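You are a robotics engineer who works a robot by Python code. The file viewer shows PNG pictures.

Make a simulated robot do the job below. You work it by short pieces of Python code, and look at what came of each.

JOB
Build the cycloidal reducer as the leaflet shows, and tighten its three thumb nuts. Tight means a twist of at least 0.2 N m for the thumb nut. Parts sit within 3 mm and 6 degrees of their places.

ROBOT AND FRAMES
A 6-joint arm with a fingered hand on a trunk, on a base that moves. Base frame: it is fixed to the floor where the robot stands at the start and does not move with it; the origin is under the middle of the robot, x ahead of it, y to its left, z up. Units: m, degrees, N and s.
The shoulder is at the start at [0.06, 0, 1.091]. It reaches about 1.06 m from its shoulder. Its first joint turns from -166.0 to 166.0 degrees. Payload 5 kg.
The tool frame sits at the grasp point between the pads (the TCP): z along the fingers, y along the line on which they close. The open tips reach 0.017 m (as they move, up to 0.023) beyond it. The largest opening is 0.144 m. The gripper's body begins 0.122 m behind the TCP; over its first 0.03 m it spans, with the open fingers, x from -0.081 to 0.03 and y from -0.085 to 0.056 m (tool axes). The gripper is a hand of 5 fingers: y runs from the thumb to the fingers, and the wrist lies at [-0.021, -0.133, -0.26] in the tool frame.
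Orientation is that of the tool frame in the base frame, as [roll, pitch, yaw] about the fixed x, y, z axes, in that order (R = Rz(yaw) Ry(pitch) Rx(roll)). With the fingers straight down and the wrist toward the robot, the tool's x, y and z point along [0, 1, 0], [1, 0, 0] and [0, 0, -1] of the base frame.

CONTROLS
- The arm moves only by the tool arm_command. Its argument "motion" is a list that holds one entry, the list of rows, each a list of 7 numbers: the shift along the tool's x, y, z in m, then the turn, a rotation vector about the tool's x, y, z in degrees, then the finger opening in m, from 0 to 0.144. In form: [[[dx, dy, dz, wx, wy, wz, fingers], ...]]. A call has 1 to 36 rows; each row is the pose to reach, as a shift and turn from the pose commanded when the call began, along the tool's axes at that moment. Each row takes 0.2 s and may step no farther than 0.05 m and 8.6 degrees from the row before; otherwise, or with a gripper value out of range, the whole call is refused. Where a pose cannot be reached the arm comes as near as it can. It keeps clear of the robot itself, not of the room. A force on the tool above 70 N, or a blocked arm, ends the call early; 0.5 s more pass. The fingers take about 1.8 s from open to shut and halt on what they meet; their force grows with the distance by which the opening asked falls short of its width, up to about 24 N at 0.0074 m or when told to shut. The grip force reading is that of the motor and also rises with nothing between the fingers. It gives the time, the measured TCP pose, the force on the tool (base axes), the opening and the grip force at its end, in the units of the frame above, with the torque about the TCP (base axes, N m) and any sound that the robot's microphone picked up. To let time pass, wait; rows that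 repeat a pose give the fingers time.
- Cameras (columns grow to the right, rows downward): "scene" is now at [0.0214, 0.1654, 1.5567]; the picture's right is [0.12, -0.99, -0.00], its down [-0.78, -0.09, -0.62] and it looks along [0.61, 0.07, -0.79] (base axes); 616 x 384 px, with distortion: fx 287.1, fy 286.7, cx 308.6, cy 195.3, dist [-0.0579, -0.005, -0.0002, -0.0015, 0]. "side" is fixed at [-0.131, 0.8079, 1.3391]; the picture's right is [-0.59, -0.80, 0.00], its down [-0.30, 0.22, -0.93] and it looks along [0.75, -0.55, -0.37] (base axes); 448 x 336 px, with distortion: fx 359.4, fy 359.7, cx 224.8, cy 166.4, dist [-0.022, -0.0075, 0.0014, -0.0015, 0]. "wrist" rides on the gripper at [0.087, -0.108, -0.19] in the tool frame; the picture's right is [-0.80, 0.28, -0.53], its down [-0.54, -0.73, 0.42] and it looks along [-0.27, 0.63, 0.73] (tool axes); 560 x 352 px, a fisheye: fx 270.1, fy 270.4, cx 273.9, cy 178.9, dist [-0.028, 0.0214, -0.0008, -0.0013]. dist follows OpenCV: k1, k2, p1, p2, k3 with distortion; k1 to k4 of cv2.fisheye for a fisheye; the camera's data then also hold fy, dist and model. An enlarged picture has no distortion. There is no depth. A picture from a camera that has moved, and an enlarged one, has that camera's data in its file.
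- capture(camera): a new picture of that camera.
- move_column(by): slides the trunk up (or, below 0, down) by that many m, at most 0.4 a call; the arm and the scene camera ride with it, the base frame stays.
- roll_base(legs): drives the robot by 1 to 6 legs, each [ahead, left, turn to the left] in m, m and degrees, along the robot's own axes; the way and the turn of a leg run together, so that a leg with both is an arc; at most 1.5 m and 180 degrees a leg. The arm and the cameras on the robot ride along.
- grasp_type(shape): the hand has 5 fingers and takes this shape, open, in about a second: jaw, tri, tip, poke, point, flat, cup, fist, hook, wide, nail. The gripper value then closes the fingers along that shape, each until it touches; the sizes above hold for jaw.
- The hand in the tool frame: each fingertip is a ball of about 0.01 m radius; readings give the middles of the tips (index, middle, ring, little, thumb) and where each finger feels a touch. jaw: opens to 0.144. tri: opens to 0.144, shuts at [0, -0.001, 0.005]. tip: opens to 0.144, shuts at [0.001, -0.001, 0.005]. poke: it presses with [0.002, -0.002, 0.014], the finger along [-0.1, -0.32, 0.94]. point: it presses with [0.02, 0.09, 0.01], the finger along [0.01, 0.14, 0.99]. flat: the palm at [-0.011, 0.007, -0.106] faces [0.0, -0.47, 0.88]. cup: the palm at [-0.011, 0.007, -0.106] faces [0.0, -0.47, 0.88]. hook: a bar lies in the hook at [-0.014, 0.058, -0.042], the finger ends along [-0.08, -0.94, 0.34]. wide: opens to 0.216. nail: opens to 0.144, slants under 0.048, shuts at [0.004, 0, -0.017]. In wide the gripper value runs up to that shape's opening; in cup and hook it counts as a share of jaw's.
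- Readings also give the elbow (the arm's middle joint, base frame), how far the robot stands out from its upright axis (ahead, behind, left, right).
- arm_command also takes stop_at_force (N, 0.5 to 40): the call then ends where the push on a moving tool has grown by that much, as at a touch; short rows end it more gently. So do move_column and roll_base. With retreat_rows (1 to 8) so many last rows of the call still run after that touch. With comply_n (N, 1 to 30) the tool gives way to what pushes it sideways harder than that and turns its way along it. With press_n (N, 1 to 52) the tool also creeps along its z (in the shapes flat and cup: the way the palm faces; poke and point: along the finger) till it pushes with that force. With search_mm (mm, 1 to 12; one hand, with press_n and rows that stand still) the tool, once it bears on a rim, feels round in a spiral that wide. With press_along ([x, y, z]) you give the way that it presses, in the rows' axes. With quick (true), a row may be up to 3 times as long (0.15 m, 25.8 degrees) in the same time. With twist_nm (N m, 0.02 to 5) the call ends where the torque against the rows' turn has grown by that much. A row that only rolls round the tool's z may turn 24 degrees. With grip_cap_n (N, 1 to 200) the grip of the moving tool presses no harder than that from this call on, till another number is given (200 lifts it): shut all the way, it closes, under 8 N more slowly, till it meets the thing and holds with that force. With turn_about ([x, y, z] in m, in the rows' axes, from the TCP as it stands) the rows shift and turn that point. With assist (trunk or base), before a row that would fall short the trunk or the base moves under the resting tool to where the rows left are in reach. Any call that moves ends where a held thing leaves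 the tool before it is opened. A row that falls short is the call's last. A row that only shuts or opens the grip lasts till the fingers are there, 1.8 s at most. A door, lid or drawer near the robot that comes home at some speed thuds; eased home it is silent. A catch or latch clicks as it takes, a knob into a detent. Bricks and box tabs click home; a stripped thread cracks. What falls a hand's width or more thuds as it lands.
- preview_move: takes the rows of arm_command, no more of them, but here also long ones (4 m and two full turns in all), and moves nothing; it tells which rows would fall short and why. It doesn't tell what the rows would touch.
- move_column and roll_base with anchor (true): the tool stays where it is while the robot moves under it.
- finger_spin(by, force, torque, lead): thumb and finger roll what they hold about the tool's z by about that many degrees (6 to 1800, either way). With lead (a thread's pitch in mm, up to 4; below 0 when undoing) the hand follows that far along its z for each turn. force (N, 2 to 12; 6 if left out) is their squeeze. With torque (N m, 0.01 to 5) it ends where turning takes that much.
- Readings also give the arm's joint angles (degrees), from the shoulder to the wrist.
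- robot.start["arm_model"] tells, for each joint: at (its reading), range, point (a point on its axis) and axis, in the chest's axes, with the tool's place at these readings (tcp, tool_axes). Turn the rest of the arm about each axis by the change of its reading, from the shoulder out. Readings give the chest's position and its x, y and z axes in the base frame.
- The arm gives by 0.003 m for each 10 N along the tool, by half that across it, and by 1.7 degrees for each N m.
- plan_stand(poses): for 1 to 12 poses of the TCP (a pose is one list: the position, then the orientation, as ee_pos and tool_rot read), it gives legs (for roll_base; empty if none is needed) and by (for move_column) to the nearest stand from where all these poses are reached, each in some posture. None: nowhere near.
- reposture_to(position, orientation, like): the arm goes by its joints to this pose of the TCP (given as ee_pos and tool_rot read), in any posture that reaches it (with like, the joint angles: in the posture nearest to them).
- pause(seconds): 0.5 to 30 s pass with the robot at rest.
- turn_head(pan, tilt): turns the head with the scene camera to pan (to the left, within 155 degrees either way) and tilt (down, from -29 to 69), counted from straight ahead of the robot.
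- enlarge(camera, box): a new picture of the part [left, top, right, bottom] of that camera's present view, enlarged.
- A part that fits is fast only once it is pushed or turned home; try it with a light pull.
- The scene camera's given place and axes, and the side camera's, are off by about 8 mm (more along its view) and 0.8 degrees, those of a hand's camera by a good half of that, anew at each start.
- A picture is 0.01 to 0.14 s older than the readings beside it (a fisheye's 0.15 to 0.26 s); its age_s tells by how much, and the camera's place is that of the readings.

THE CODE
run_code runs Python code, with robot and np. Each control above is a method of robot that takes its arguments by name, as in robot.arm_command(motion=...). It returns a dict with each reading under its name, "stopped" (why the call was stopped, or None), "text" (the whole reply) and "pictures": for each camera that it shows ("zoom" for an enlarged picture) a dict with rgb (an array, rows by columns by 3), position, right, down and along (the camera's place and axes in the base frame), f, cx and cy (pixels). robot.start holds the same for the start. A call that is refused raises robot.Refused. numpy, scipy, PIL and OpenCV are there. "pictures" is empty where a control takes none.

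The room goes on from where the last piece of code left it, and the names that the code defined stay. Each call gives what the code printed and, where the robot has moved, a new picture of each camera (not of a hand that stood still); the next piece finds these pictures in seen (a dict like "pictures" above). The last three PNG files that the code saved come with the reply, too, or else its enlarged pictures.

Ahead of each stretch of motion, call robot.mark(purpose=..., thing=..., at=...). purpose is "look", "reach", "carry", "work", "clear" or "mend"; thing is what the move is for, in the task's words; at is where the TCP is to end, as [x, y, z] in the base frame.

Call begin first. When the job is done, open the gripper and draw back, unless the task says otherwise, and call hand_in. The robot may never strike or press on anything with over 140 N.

Request:
begin()

```text
The code runs in /workdir/runs/start0.
t: 0.0
ee_pos: [0.3943, -0.2287, 1.024]
tool_rot: [-180.0, 0.1, 90.0]
contact_force: [-0.3, -1.1, -0.2]
moment: [0.0, 0.0, -0.02]
opening: 0.1435
grasp_force: 0.0
shape: jaw
fingertips: [[0.0095, 0.081, 0.0052], [-0.0152, 0.0825, 0.0062], [-0.0386, 0.0833, -0.0003], [-0.0612, 0.0814, -0.0254], [-0.0002, -0.0826, 0.0025]]
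joint angles: [51.2, -16.1, 0.0, 134.1, 27.8, 52.4, -90.8]
elbow: [0.0216, 0.0432, 1.4432]
trunk travel left (down, up): [-0.5, 0.09]
robot x, y, heading: [-0.0009, -0.0023, 0.3]
stands out: [0.502, 0.319, 0.319, 0.319]
chest position: [0.0005, -0.0003, 1.0903]
chest axes: [[1.0, 0.0, -0.0001], [0.0, 1.0, 0.0], [0.0001, 0.0, 1.0]]
head pan, tilt: [6.8, 51.7]
at 0 s; pictures: scene, wrist, side
```

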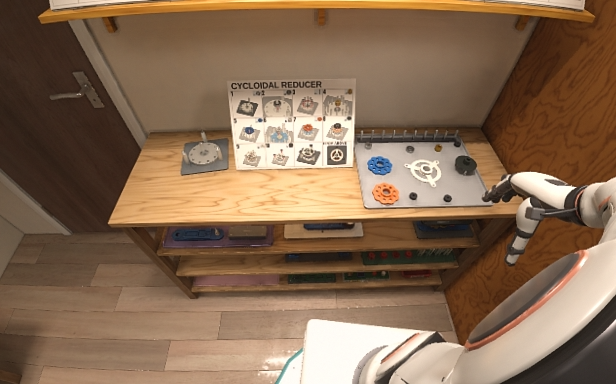

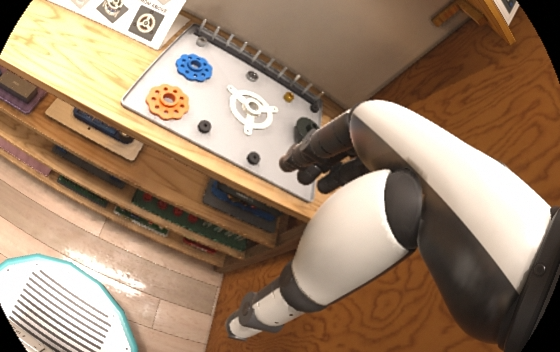

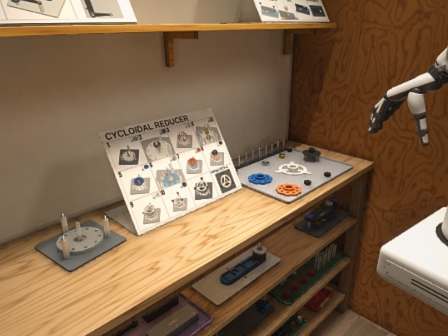

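```python
from PIL import Image
import os
print(os.getcwd())
print(robot.start.keys())
print(robot.start['arm_model'])
def save(p,name,scale=1):
    im=Image.fromarray(p['rgb'])
    if scale!=1: im=im.resize((int(im.width*scale),int(im.height*scale)),Image.LANCZOS)
    im.save(name)
r=robot.enlarge(camera='scene',box=[222,72,362,176])
print(r['text']); z=r['pictures']['zoom']; print(z['rgb'].shape, {k:v for k,v in z.items() if k!='rgb'})
save(z,'leaf.png',2)
r=robot.enlarge(camera='scene',box=[350,120,500,215]); save(r['pictures']['zoom'],'tray.png',2)
r=robot.enlarge(camera='scene',box=[170,120,250,185]); save(r['pictures']['zoom'],'base.png',2)
```

```text
/workdir/runs/start0
dict_keys(['stopped', 'text', 't', 'ee_pos', 'tool_rot', 'contact_force', 'moment', 'opening', 'grasp_force', 'shape', 'fingertips', 'joint angles', 'elbow', 'trunk travel left (down, up)', 'robot x, y, heading', 'stands out', 'chest position', 'chest axes', 'head pan, tilt', 'pictures', 'arm_model'])
{'at': [51.2, -16.06, 0.0, 134.08, 27.8, 52.37, -90.8], 'range': [[-164.0, 164.0], [-84.0, 118.0], [0.0, 0.0], [2.0, 147.0], [-164.0, 164.0], [-164.0, 164.0], [-172.0, 172.0]], 'point': [[0.0599, 0.0, -0.1714], [0.0599, 0.0001, 0.0003], [0.0415, 0.0229, 0.1022], [0.0221, 0.047, 0.351], [0.1062, -0.0576, 0.3239], [0.2606, -0.2496, 0.1929], [0.3027, -0.2496, 0.137]], 'axis': [[0.0001, 0.0, -1.0], [0.7793, 0.6266, 0.0001], [0.0, 0.0, 0.0], [0.7793, 0.6266, 0.0001], [0.5533, -0.688, -0.4696], [0.9925, -0.012, 0.1218], [0.6019, 0.0, -0.7986]], 'slides': [False, False, False, False, False, False, False], 'tcp': [0.3939, -0.2283, -0.0673], 'tool_axes': [[0.0, 1.0, 0.0], [1.0, 0.0, 0.0001], [0.0001, 0.0, -1.0]]}
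3.63 times; it has an f, cx and cy of its own
(385, 616, 3) {'position': array([0.0214, 0.1654, 1.5567]), 'right': array([ 1.182e-01, -9.930e-01, -1.000e-04]), 'down': array([-0.7799, -0.0928, -0.619 ]), 'along': array([ 0.6147,  0.0732, -0.7854]), 'f': 1041.3, 'cx': 368.9, 'cy': 454.9, 'age_s': 0.036}
at 0 s; pictures: leaf.png, tray.png, base.png
```

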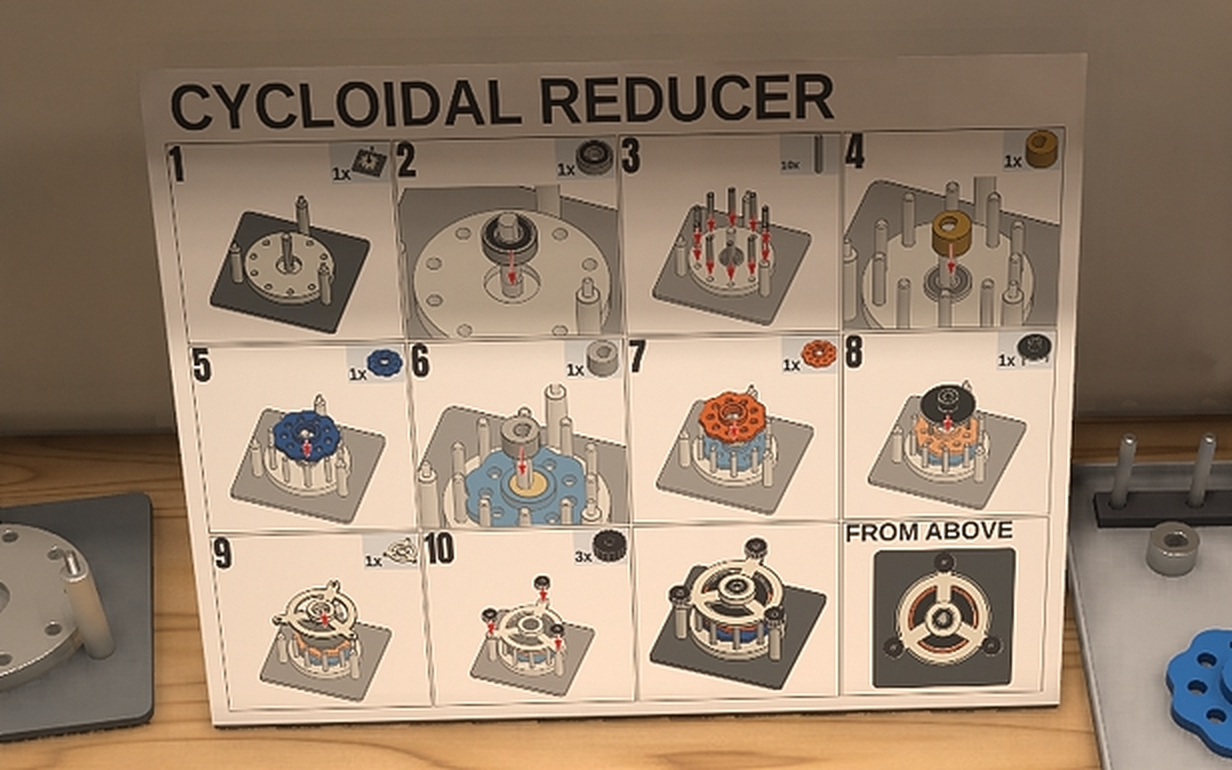

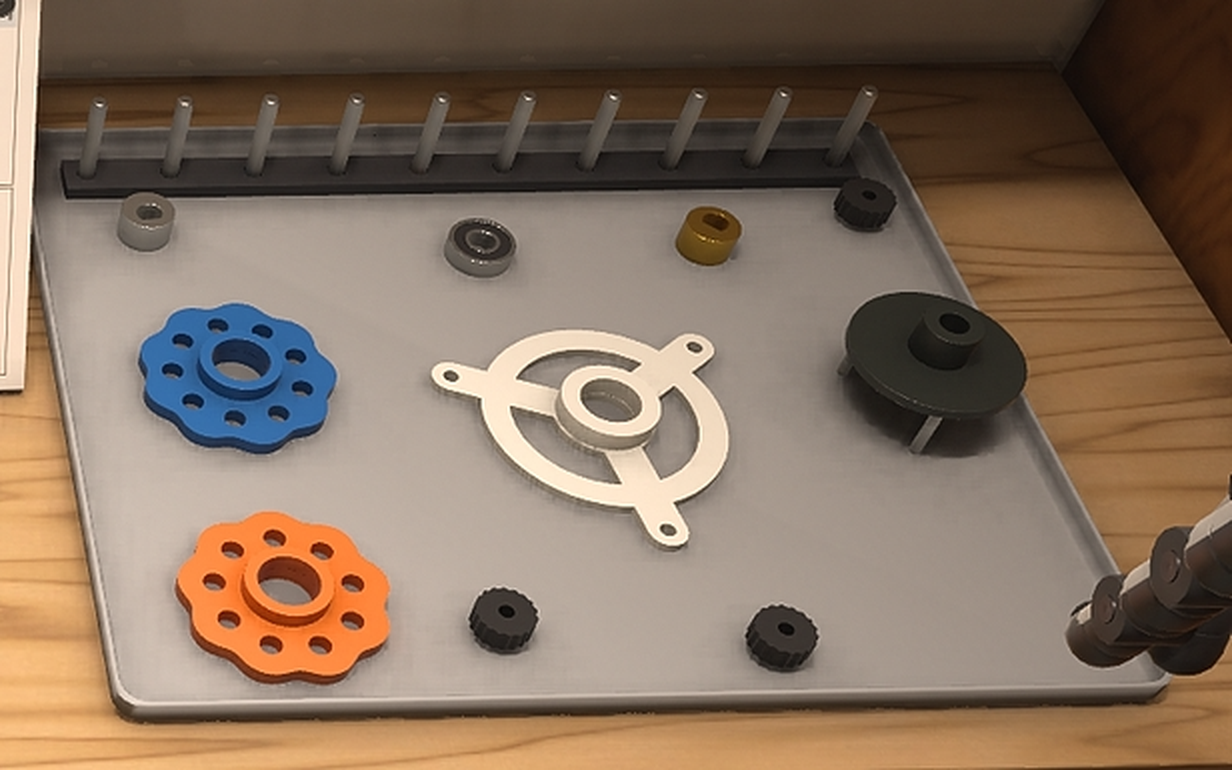

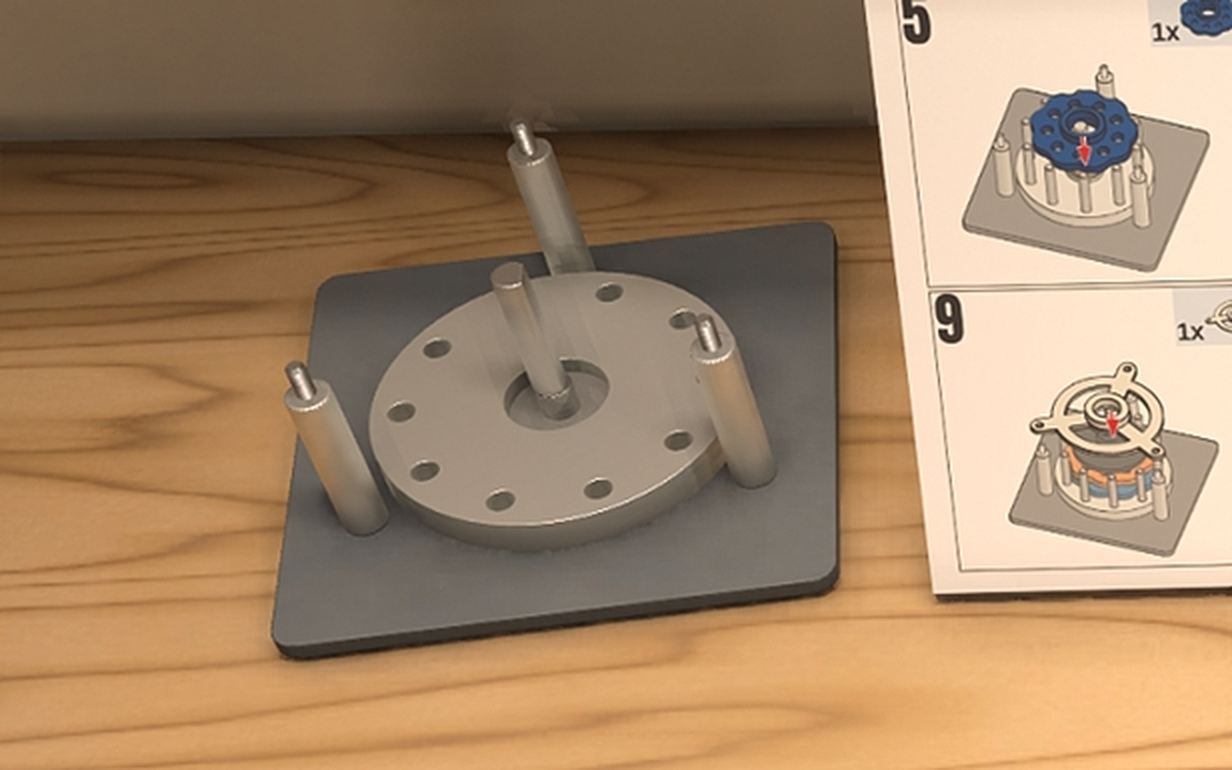

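```python
def zoom(cam,box,name=None,scale=2):
    r=robot.enlarge(camera=cam,box=[float(b) for b in box]); z=r['pictures']['zoom']
    if name: save(z,name,scale)
    return z
z=zoom('scene',[228,86,296,128],'l1.png',2.5)
z=zoom('scene',[290,86,358,128],'l2.png',2.5)
z=zoom('scene',[228,112,296,170],'l3.png',2.5)
print(z['f'])
```

```text
1882.7
at 0 s; pictures: l1.png, l2.png, l3.png
```

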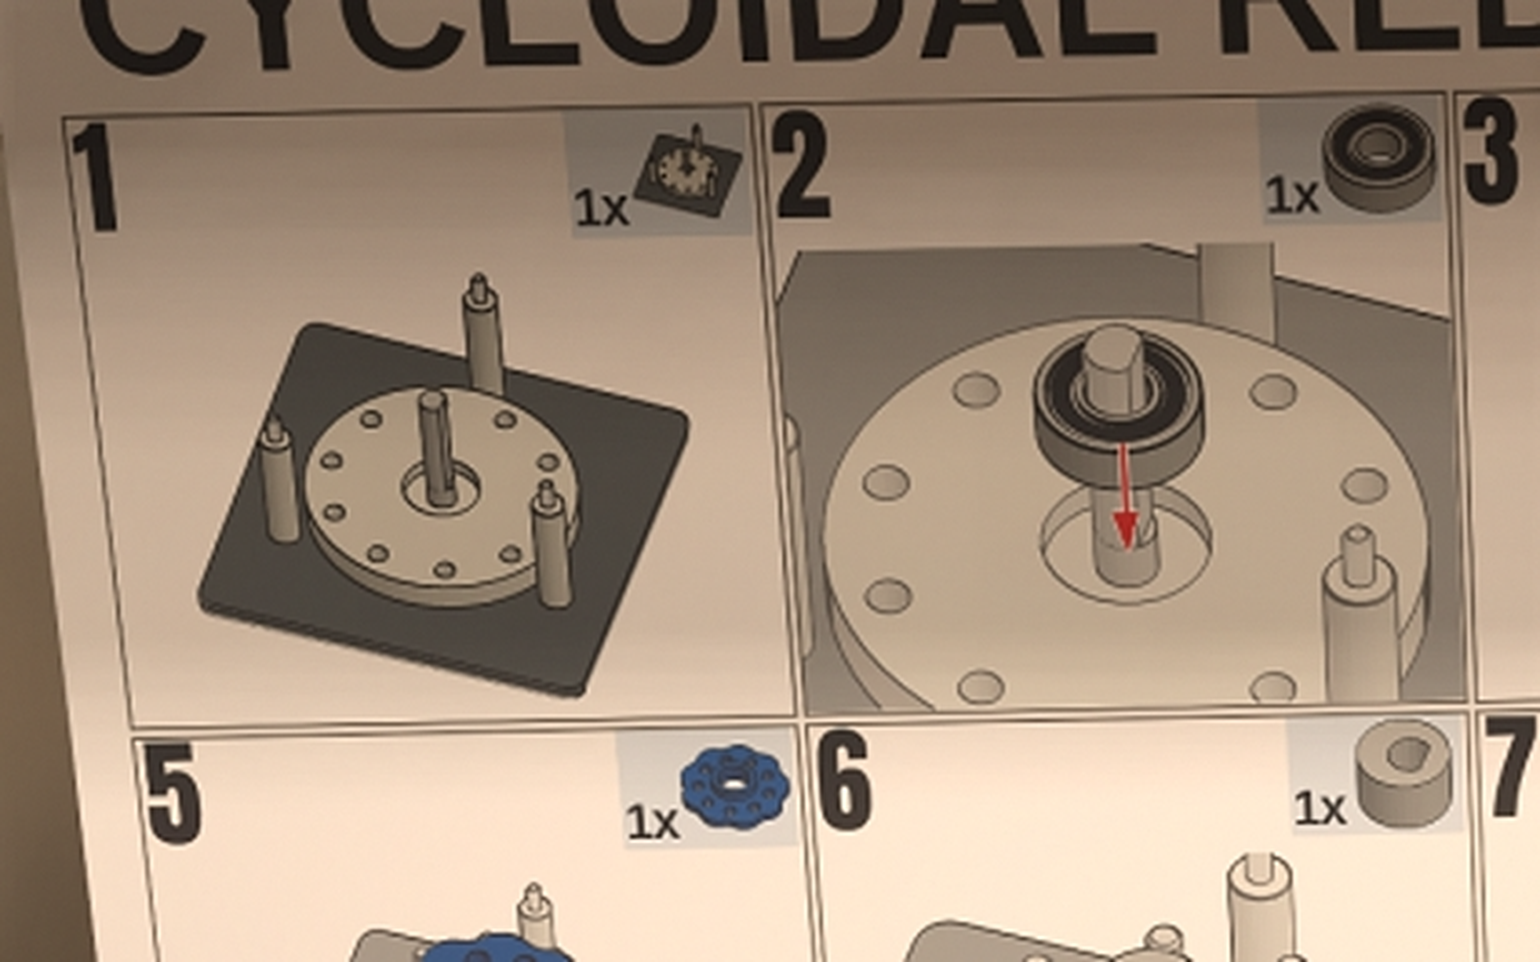

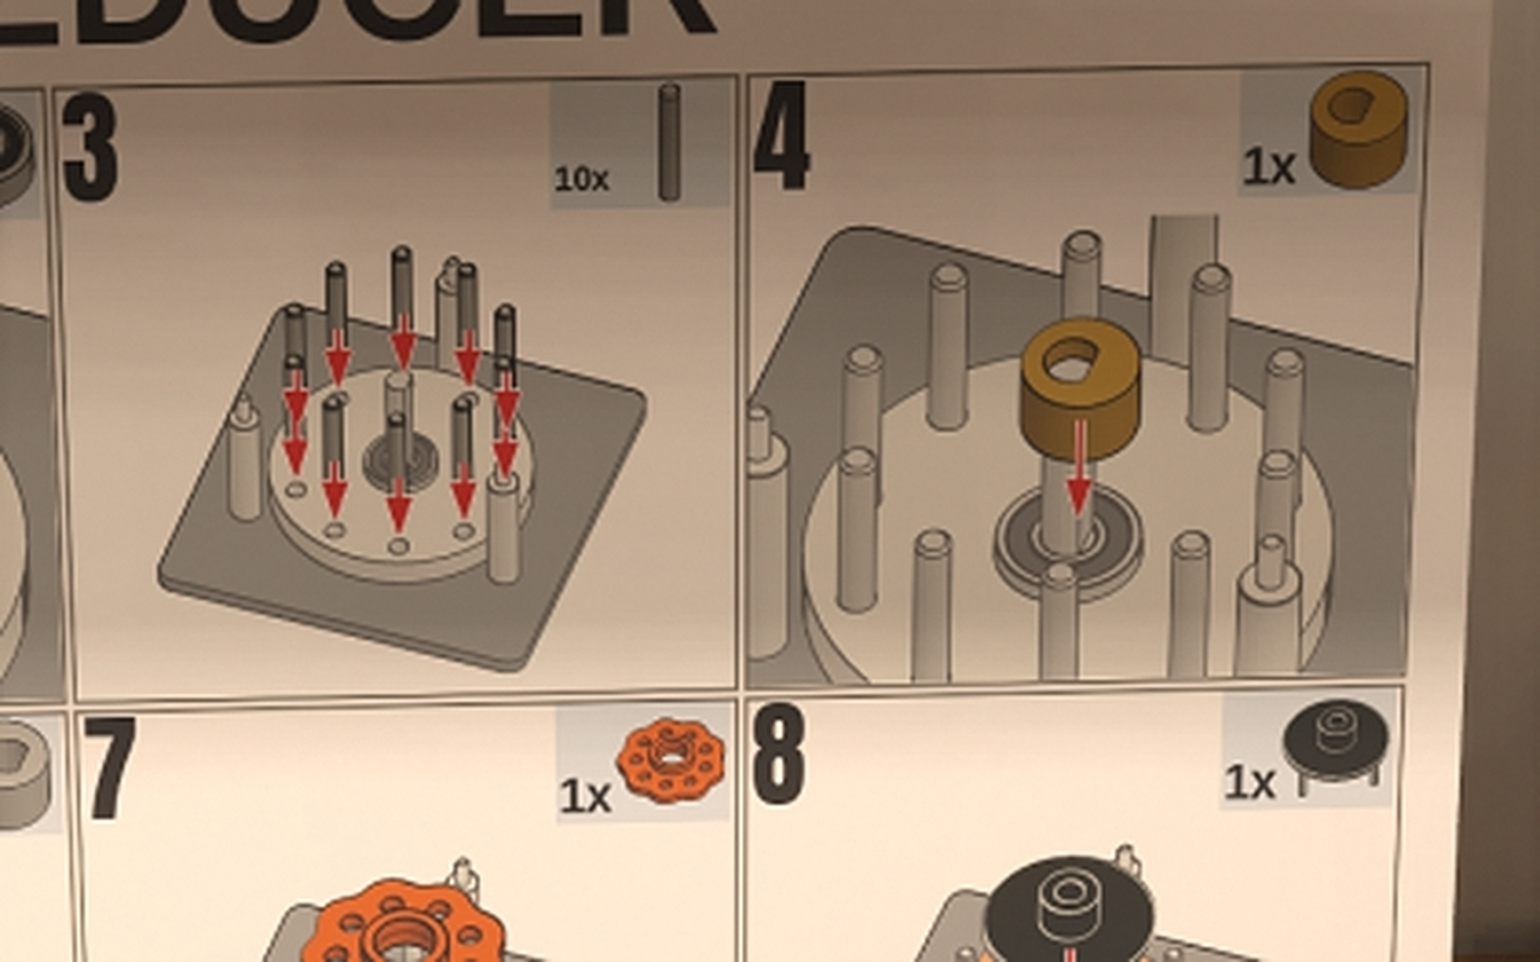

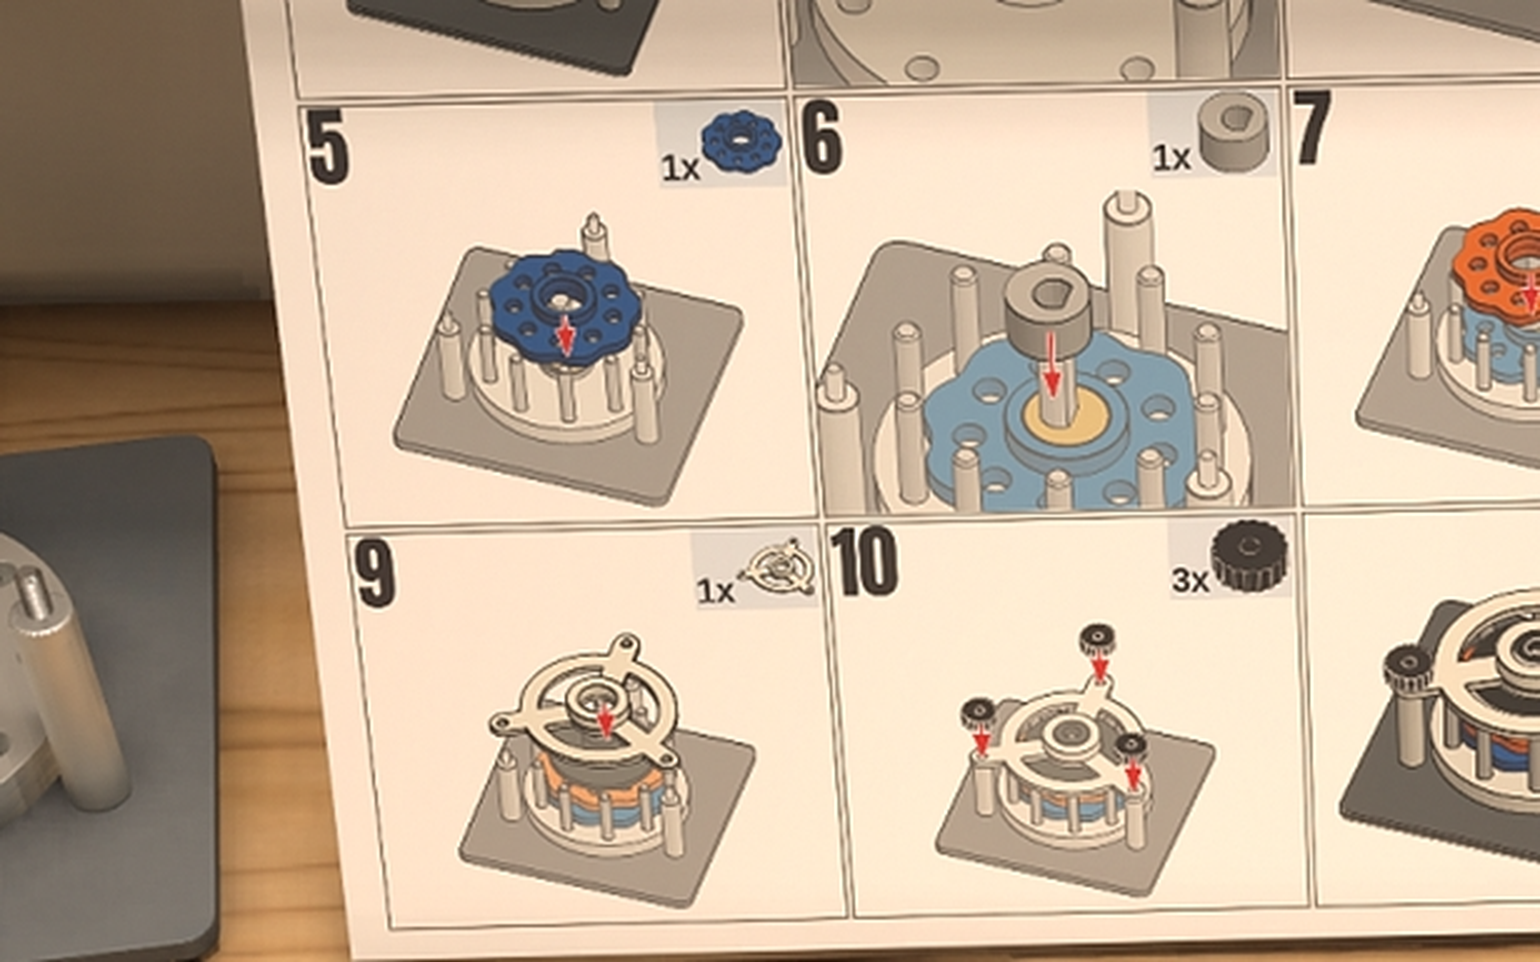

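```python
z=zoom('scene',[290,112,358,170],'l4.png',2.5)
z=zoom('side',[25,200,135,280],'s1.png',2.5)
z=zoom('side',[225,130,360,210],'s2.png',2.5)
print(z['rgb'].shape)
```

```text
(333, 448, 3)
at 0 s; pictures: l4.png, s1.png, s2.png
```

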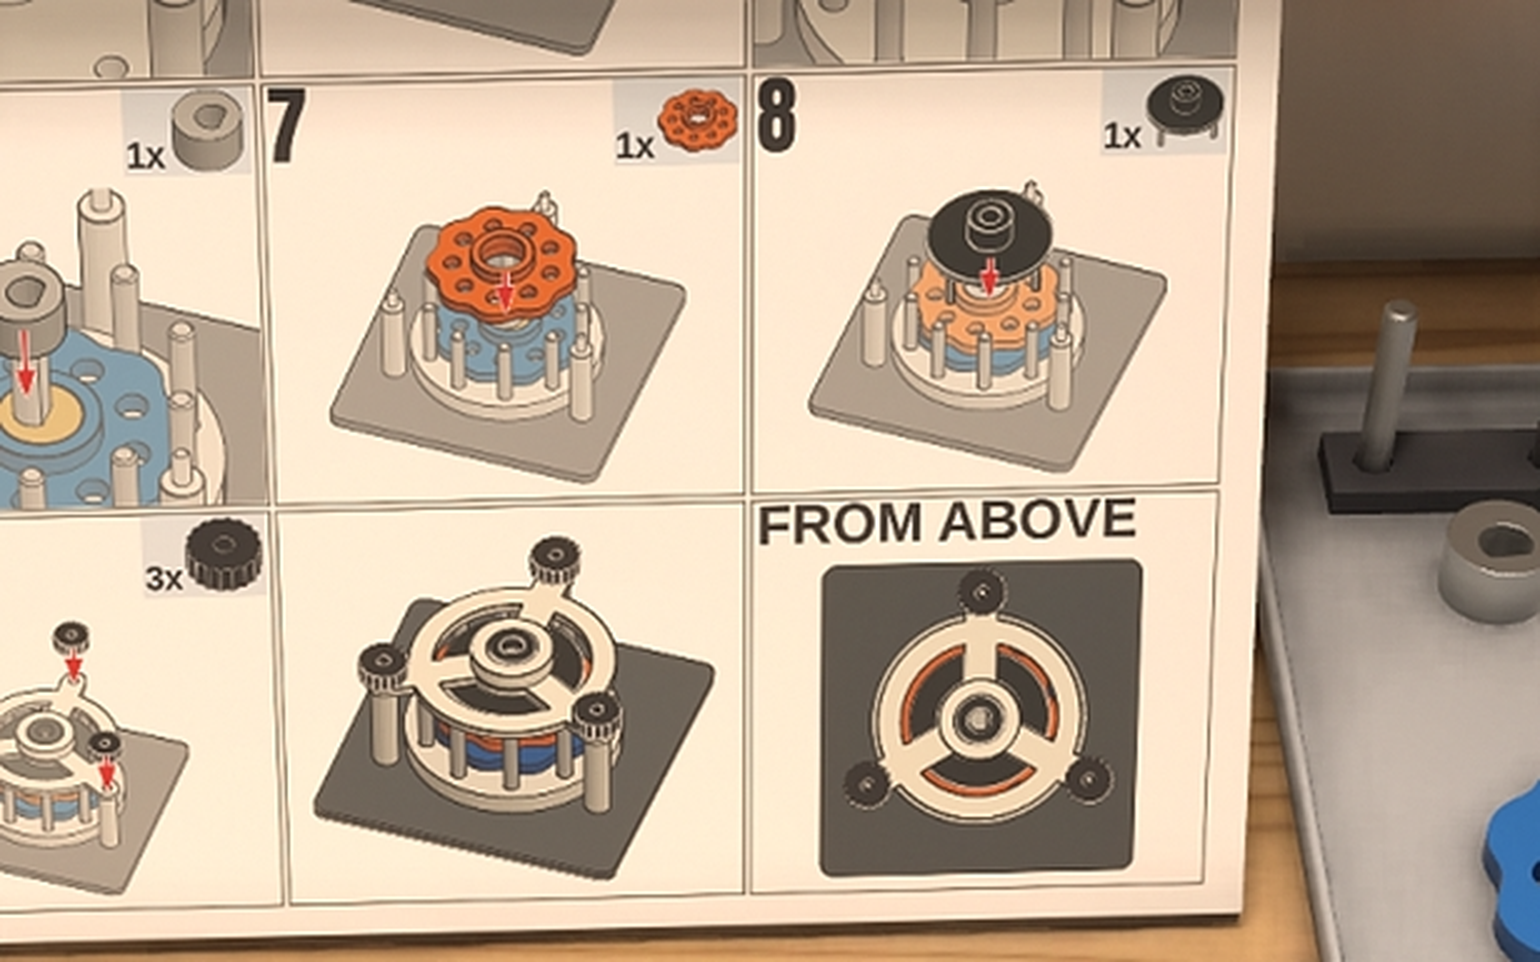

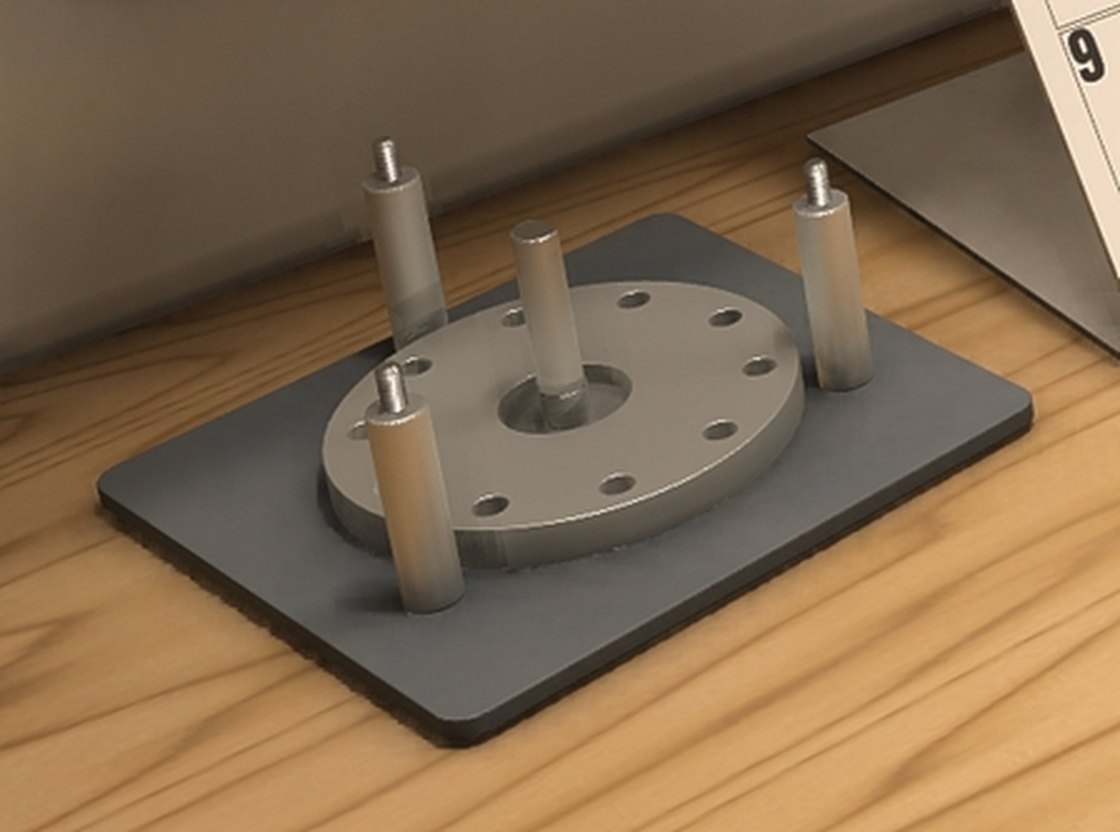

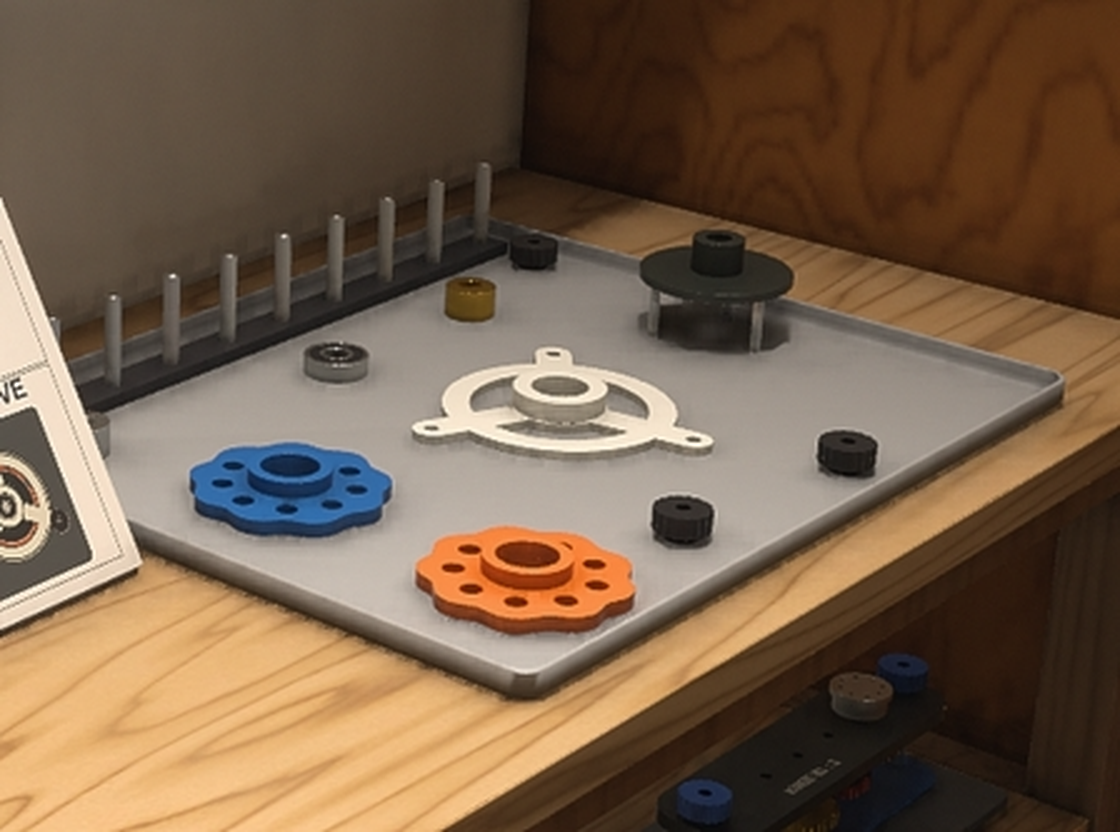

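```python
import cv2, pickle
from scipy.spatial.transform import Rotation as Rot
from scipy.optimize import least_squares
np.set_printoptions(precision=4,suppress=True,linewidth=160)
S0=robot.start
for c,p in S0['pictures'].items(): print(c,{k:v for k,v in p.items() if k!='rgb'})
print({k:v for k,v in S0.items() if k not in('pictures','arm_model','text')})
def axes(p):
    R=np.array([p['right'],p['down'],p['along']],float).T
    U,_,Vt=np.linalg.svd(R); return U@Vt
def ray(p,uv):
    d=np.array([(uv[0]-p['cx'])/p['f'],(uv[1]-p['cy'])/p['f'],1.0]); d=axes(p)@d
    return np.array(p['position'],float),d/np.linalg.norm(d)
def proj(p,X):
    Y=(np.atleast_2d(X)-np.array(p['position']))@axes(p)
    return np.c_[p['cx']+p['f']*Y[:,0]/Y[:,2],p['cy']+p['f']*Y[:,1]/Y[:,2]]
def onz(p,uv,z):
    o,d=ray(p,uv); return o+d*(z-o[2])/d[2]
def tri(rays):
    A=np.zeros((3,3));b=np.zeros(3)
    for o,d in rays:
        M=np.eye(3)-np.outer(d,d);A+=M;b+=M@o
    X=np.linalg.solve(A,b)
    return X,[np.linalg.norm(np.cross(X-o,d)) for o,d in rays]
Z={}
Z['sc_base']=zoom('scene',[160,120,250,180],'a.png',2)
Z['si_base']=zoom('side',[30,205,130,275],'b.png',2.5)
Z['wr_tray']=zoom('wrist',[110,10,340,210],'c.png',2)
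for k,p in Z.items(): print(k,p['rgb'].shape,{k:v for k,v in p.items() if k!='rgb'})
```

```text
scene {'position': array([0.0214, 0.1654, 1.5567]), 'right': array([ 0.1182, -0.993 , -0.0001]), 'down': array([-0.7799, -0.0928, -0.619 ]), 'along': array([ 0.6147,  0.0732, -0.7854]), 'f': 287.1, 'cx': 308.6, 'cy': 195.3, 'fy': 286.7, 'dist': array([-0.0579, -0.005 , -0.0002, -0.0015,  0.    ]), 'model': 'radial', 'age_s': 0.036}
wrist {'position': array([ 0.2852, -0.1415,  1.2125]), 'right': array([ 0.284 , -0.7966,  0.5337]), 'down': array([-0.7258, -0.5423, -0.4233]), 'along': array([ 0.6265, -0.2671, -0.7321]), 'f': 270.1, 'cx': 273.9, 'cy': 178.9, 'fy': 270.4, 'dist': array([-0.028 ,  0.0214, -0.0008, -0.0013]), 'model': 'fisheye', 'age_s': 0.219}
side {'position': array([-0.131 ,  0.8079,  1.3391]), 'right': array([-0.5948, -0.8039,  0.    ]), 'down': array([-0.2971,  0.2198, -0.9292]), 'along': array([ 0.747 , -0.5527, -0.3695]), 'f': 359.4, 'cx': 224.8, 'cy': 166.4, 'fy': 359.7, 'dist': array([-0.022 , -0.0075,  0.0014, -0.0015,  0.    ]), 'model': 'radial', 'age_s': 0.018}
{'stopped': None, 't': 0.0, 'ee_pos': [0.3943, -0.2287, 1.024], 'tool_rot': [-180.0, 0.1, 90.0], 'contact_force': [-0.3, -1.1, -0.2], 'moment': [0.0, 0.0, -0.02], 'opening': 0.1435, 'grasp_force': 0.0, 'shape': 'jaw', 'fingertips': [[0.0095, 0.081, 0.0052], [-0.0152, 0.0825, 0.0062], [-0.0386, 0.0833, -0.0003], [-0.0612, 0.0814, -0.0254], [-0.0002, -0.0826, 0.0025]], 'joint angles': [51.2, -16.1, 0.0, 134.1, 27.8, 52.4, -90.8], 'elbow': [0.0216, 0.0432, 1.4432], 'trunk travel left (down, up)': [-0.5, 0.09], 'robot x, y, heading': [-0.0009, -0.0023, 0.3], 'stands out': [0.502, 0.319, 0.319, 0.319], 'chest position': [0.0005, -0.0003, 1.0903], 'chest axes': [[1.0, 0.0, -0.0001], [0.0, 1.0, 0.0], [0.0001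, 0.0, 1.0]], 'head pan, tilt': [6.8, 51.7]}
sc_base (385, 616, 3) {'position': array([0.0214, 0.1654, 1.5567]), 'right': array([ 0.1182, -0.993 , -0.0001]), 'down': array([-0.7799, -0.0928, -0.619 ]), 'along': array([ 0.6147,  0.0732, -0.7854]), 'f': 1798.7, 'cx': 965.9, 'cy': 481.3, 'age_s': 0.036}
si_base (333, 448, 3) {'position': array([-0.131 ,  0.8079,  1.3391]), 'right': array([-0.5948, -0.8039,  0.    ]), 'down': array([-0.2971,  0.2198, -0.9292]), 'along': array([ 0.747 , -0.5527, -0.3695]), 'f': 1590.7, 'cx': 867.5, 'cy': -160.3, 'age_s': 0.018}
wr_tray (560, 560, 3) {'position': array([ 0.2852, -0.1415,  1.2125]), 'right': array([ 0.284 , -0.7966,  0.5337]), 'down': array([-0.7258, -0.5423, -0.4233]), 'along': array([ 0.6265, -0.2671, -0.7321]), 'f': 493.6, 'cx': 415.3, 'cy': 460.6, 'age_s': 0.219}
at 0 s; pictures: a.png, b.png, c.png
```

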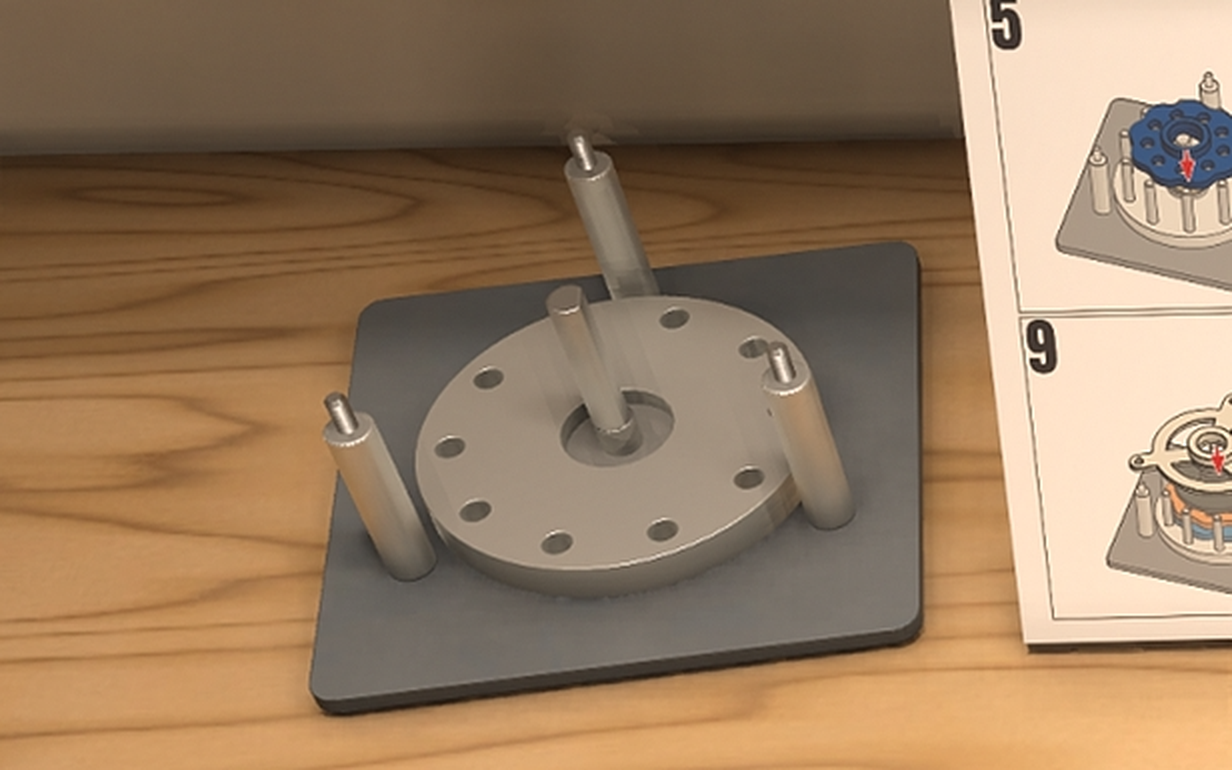

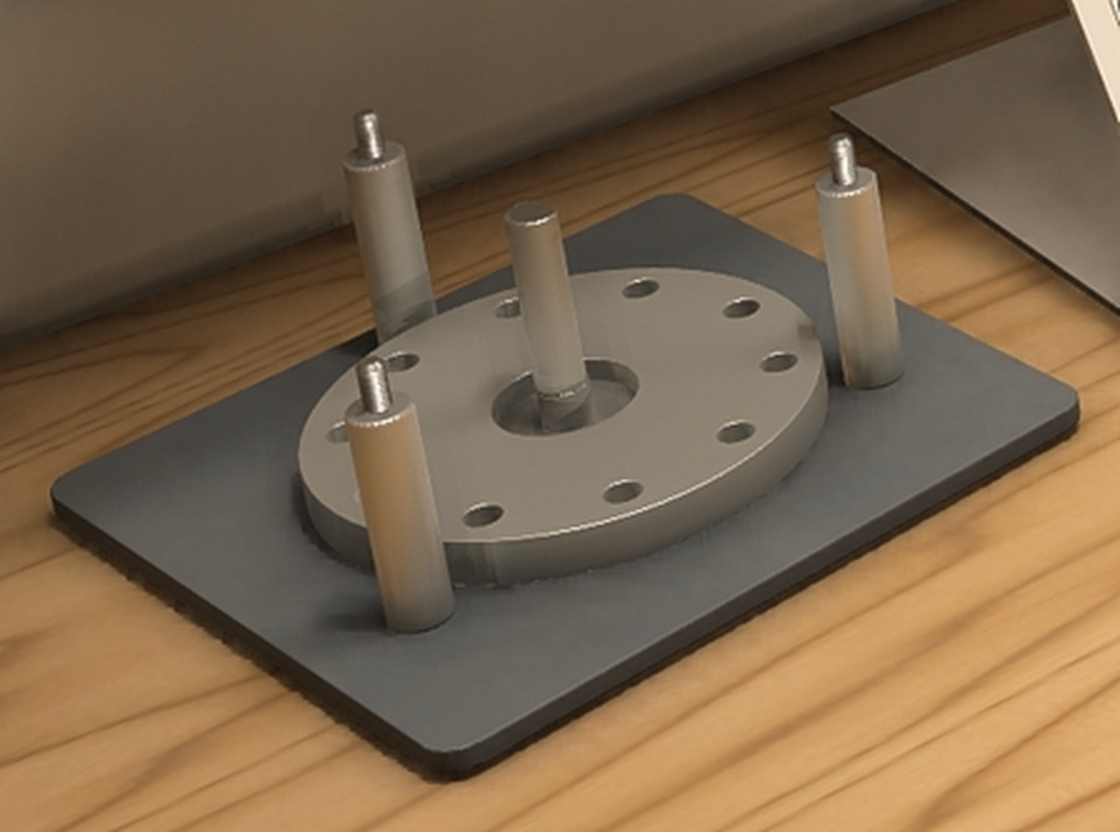

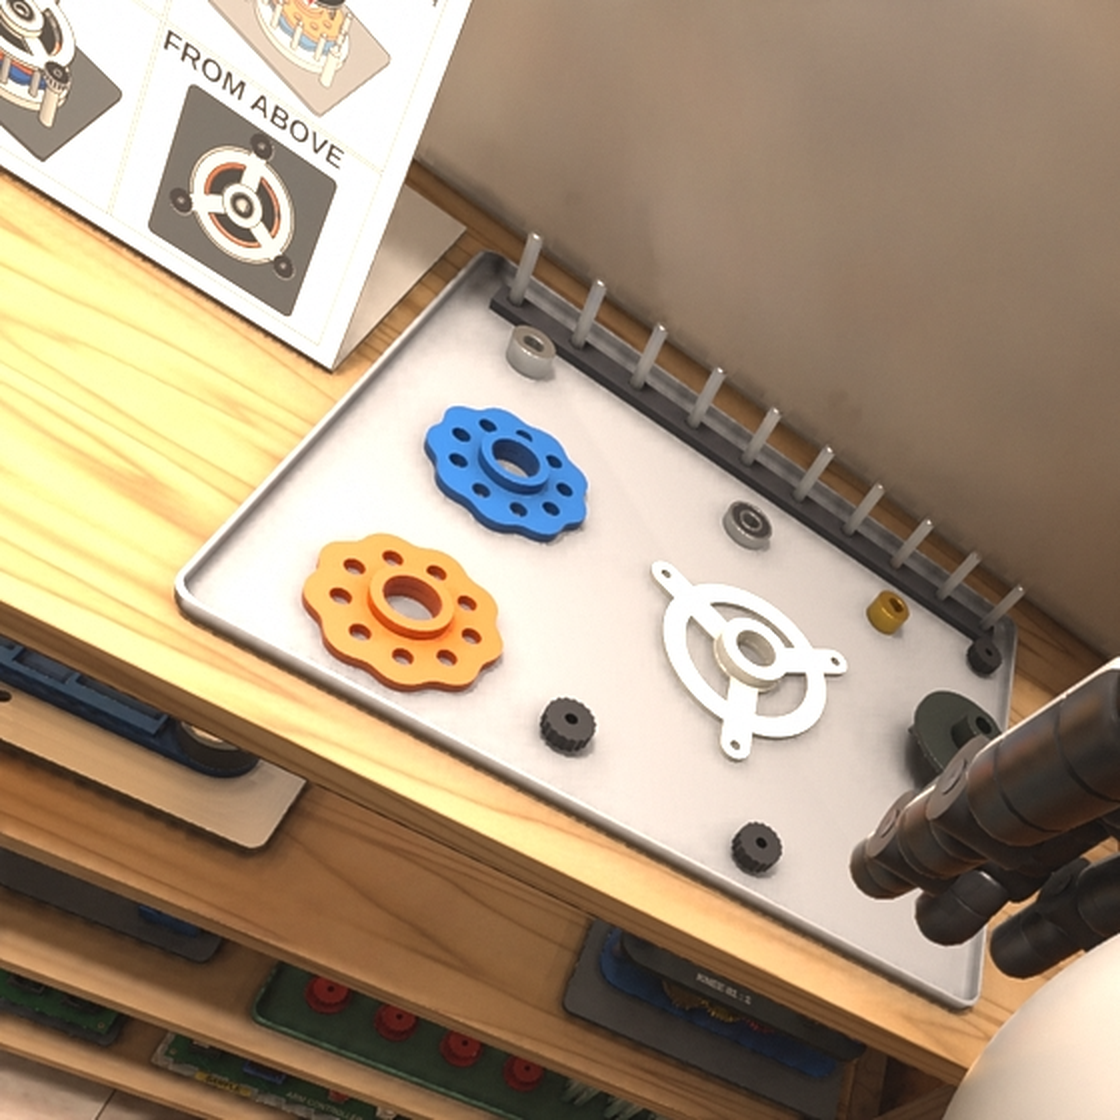

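```python
def R2(p,uv,s): return ray(p,(np.array(uv,float)+.5)/s-.5)
pairs={'shaft':((566,298),(530,213)),'postFar':((588,165),(373,157)),'postR':((785,378),(846,181)),'postL':((346,428),(380,411)),
'h_a':((674,318),(640,288)),'h_b':((748,477),(779,361)),'h_c':((662,530),(736,432)),'h_d':((556,542),(622,491)),'h_e':((475,510),(483,515)),'h_f':((488,377),(400,362))}
for k,(a,b) in pairs.items():
    X,e=tri([R2(Z['sc_base'],a,2),R2(Z['si_base'],b,2.5)]); print(k,X,np.round(e,4))
Z['sc_tray']=zoom('scene',[350,120,500,215]); Z['si_tray']=zoom('side',[225,130,360,210])
tr={'blue':((240,357),(289,465),(515,458)),'orange':((289,580),(526,553),(412,599)),'bear':((481,240),(336,352),(750,519)),'nut1':((506,611),(683,507),(571,718)),'nut2':((786,629),(849,441),(761,843)),
'nut3':((870,196),(535,242),(989,652)),'pin10':((870,91),(484,165),(1021,590)),'pin3':((271,100),(113,296),(662,328)),'cover':((610,399),(559,386),(754,648))}
for k,(a,b,c) in tr.items():
    rs=[R2(Z['sc_tray'],a,2),R2(Z['si_tray'],b,2.5),R2(Z['wr_tray'],c,2)]
    X,e=tri(rs); print(k,X,np.round(e,4), tri([rs[0],rs[2]])[0], tri([rs[1],rs[2]])[0])
save(S0['pictures']['scene'],'a.png',2.5); save(S0['pictures']['side'],'b.png',3)
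```

```text
shaft [0.7428 0.6375 0.8717] [0.0057 0.0057]
postFar [0.8089 0.6573 0.8631] [0.0059 0.0059]
postR [0.7256 0.5703 0.8647] [0.0054 0.0054]
postL [0.6923 0.6845 0.8633] [0.0061 0.0061]
h_a [0.7578 0.6165 0.8435] [0.0133 0.0133]
h_b [0.7257 0.5919 0.8234] [0.0059 0.0059]
h_c [0.7025 0.6098 0.8228] [0.0059 0.0059]
h_d [0.6945 0.6382 0.8226] [0.0059 0.0059]
h_e [0.7045 0.666  0.8221] [0.006 0.006]
h_f [0.7407 0.6699 0.8429] [0.0036 0.0036]
blue [ 0.7634 -0.0071  0.827 ] [0.0059 0.0057 0.0021] [ 0.7785 -0.0051  0.8168] [ 0.7613 -0.0097  0.8263]
orange [ 0.6345 -0.0227  0.8267] [0.0059 0.0048 0.002 ] [ 0.6468 -0.0212  0.8156] [ 0.6326 -0.0254  0.8262]
bear [ 0.8623 -0.1263  0.8226] [0.006  0.0055 0.0035] [ 0.8838 -0.1278  0.8091] [ 0.8611 -0.1294  0.8221]
nut1 [ 0.6297 -0.1122  0.8256] [0.0063 0.0052 0.0025] [ 0.6469 -0.1135  0.809 ] [ 0.628  -0.1152  0.8251]
nut2 [ 0.6328 -0.2259  0.8265] [0.007  0.005  0.0032] [ 0.6621 -0.2364  0.796 ] [ 0.6315 -0.2296  0.8256]
nut3 [ 0.9114 -0.3155  0.8273] [0.0065 0.0052 0.0044] [ 0.9407 -0.3253  0.8093] [ 0.9118 -0.3198  0.8261]
pin10 [ 0.9445 -0.3077  0.8631] [0.0067 0.0048 0.0041] [ 0.9743 -0.317   0.8468] [ 0.9445 -0.3118  0.8621]
pin3 [ 0.9039 -0.0199  0.8629] [0.0054 0.0055 0.0031] [ 0.92   -0.0185  0.8551] [ 0.9025 -0.0225  0.8623]
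cover [ 0.757  -0.1709  0.827 ] [0.0063 0.005  0.0027] [ 0.7809 -0.175   0.8083] [ 0.7554 -0.1738  0.8263]
at 0 s; pictures: a.png, b.png
```

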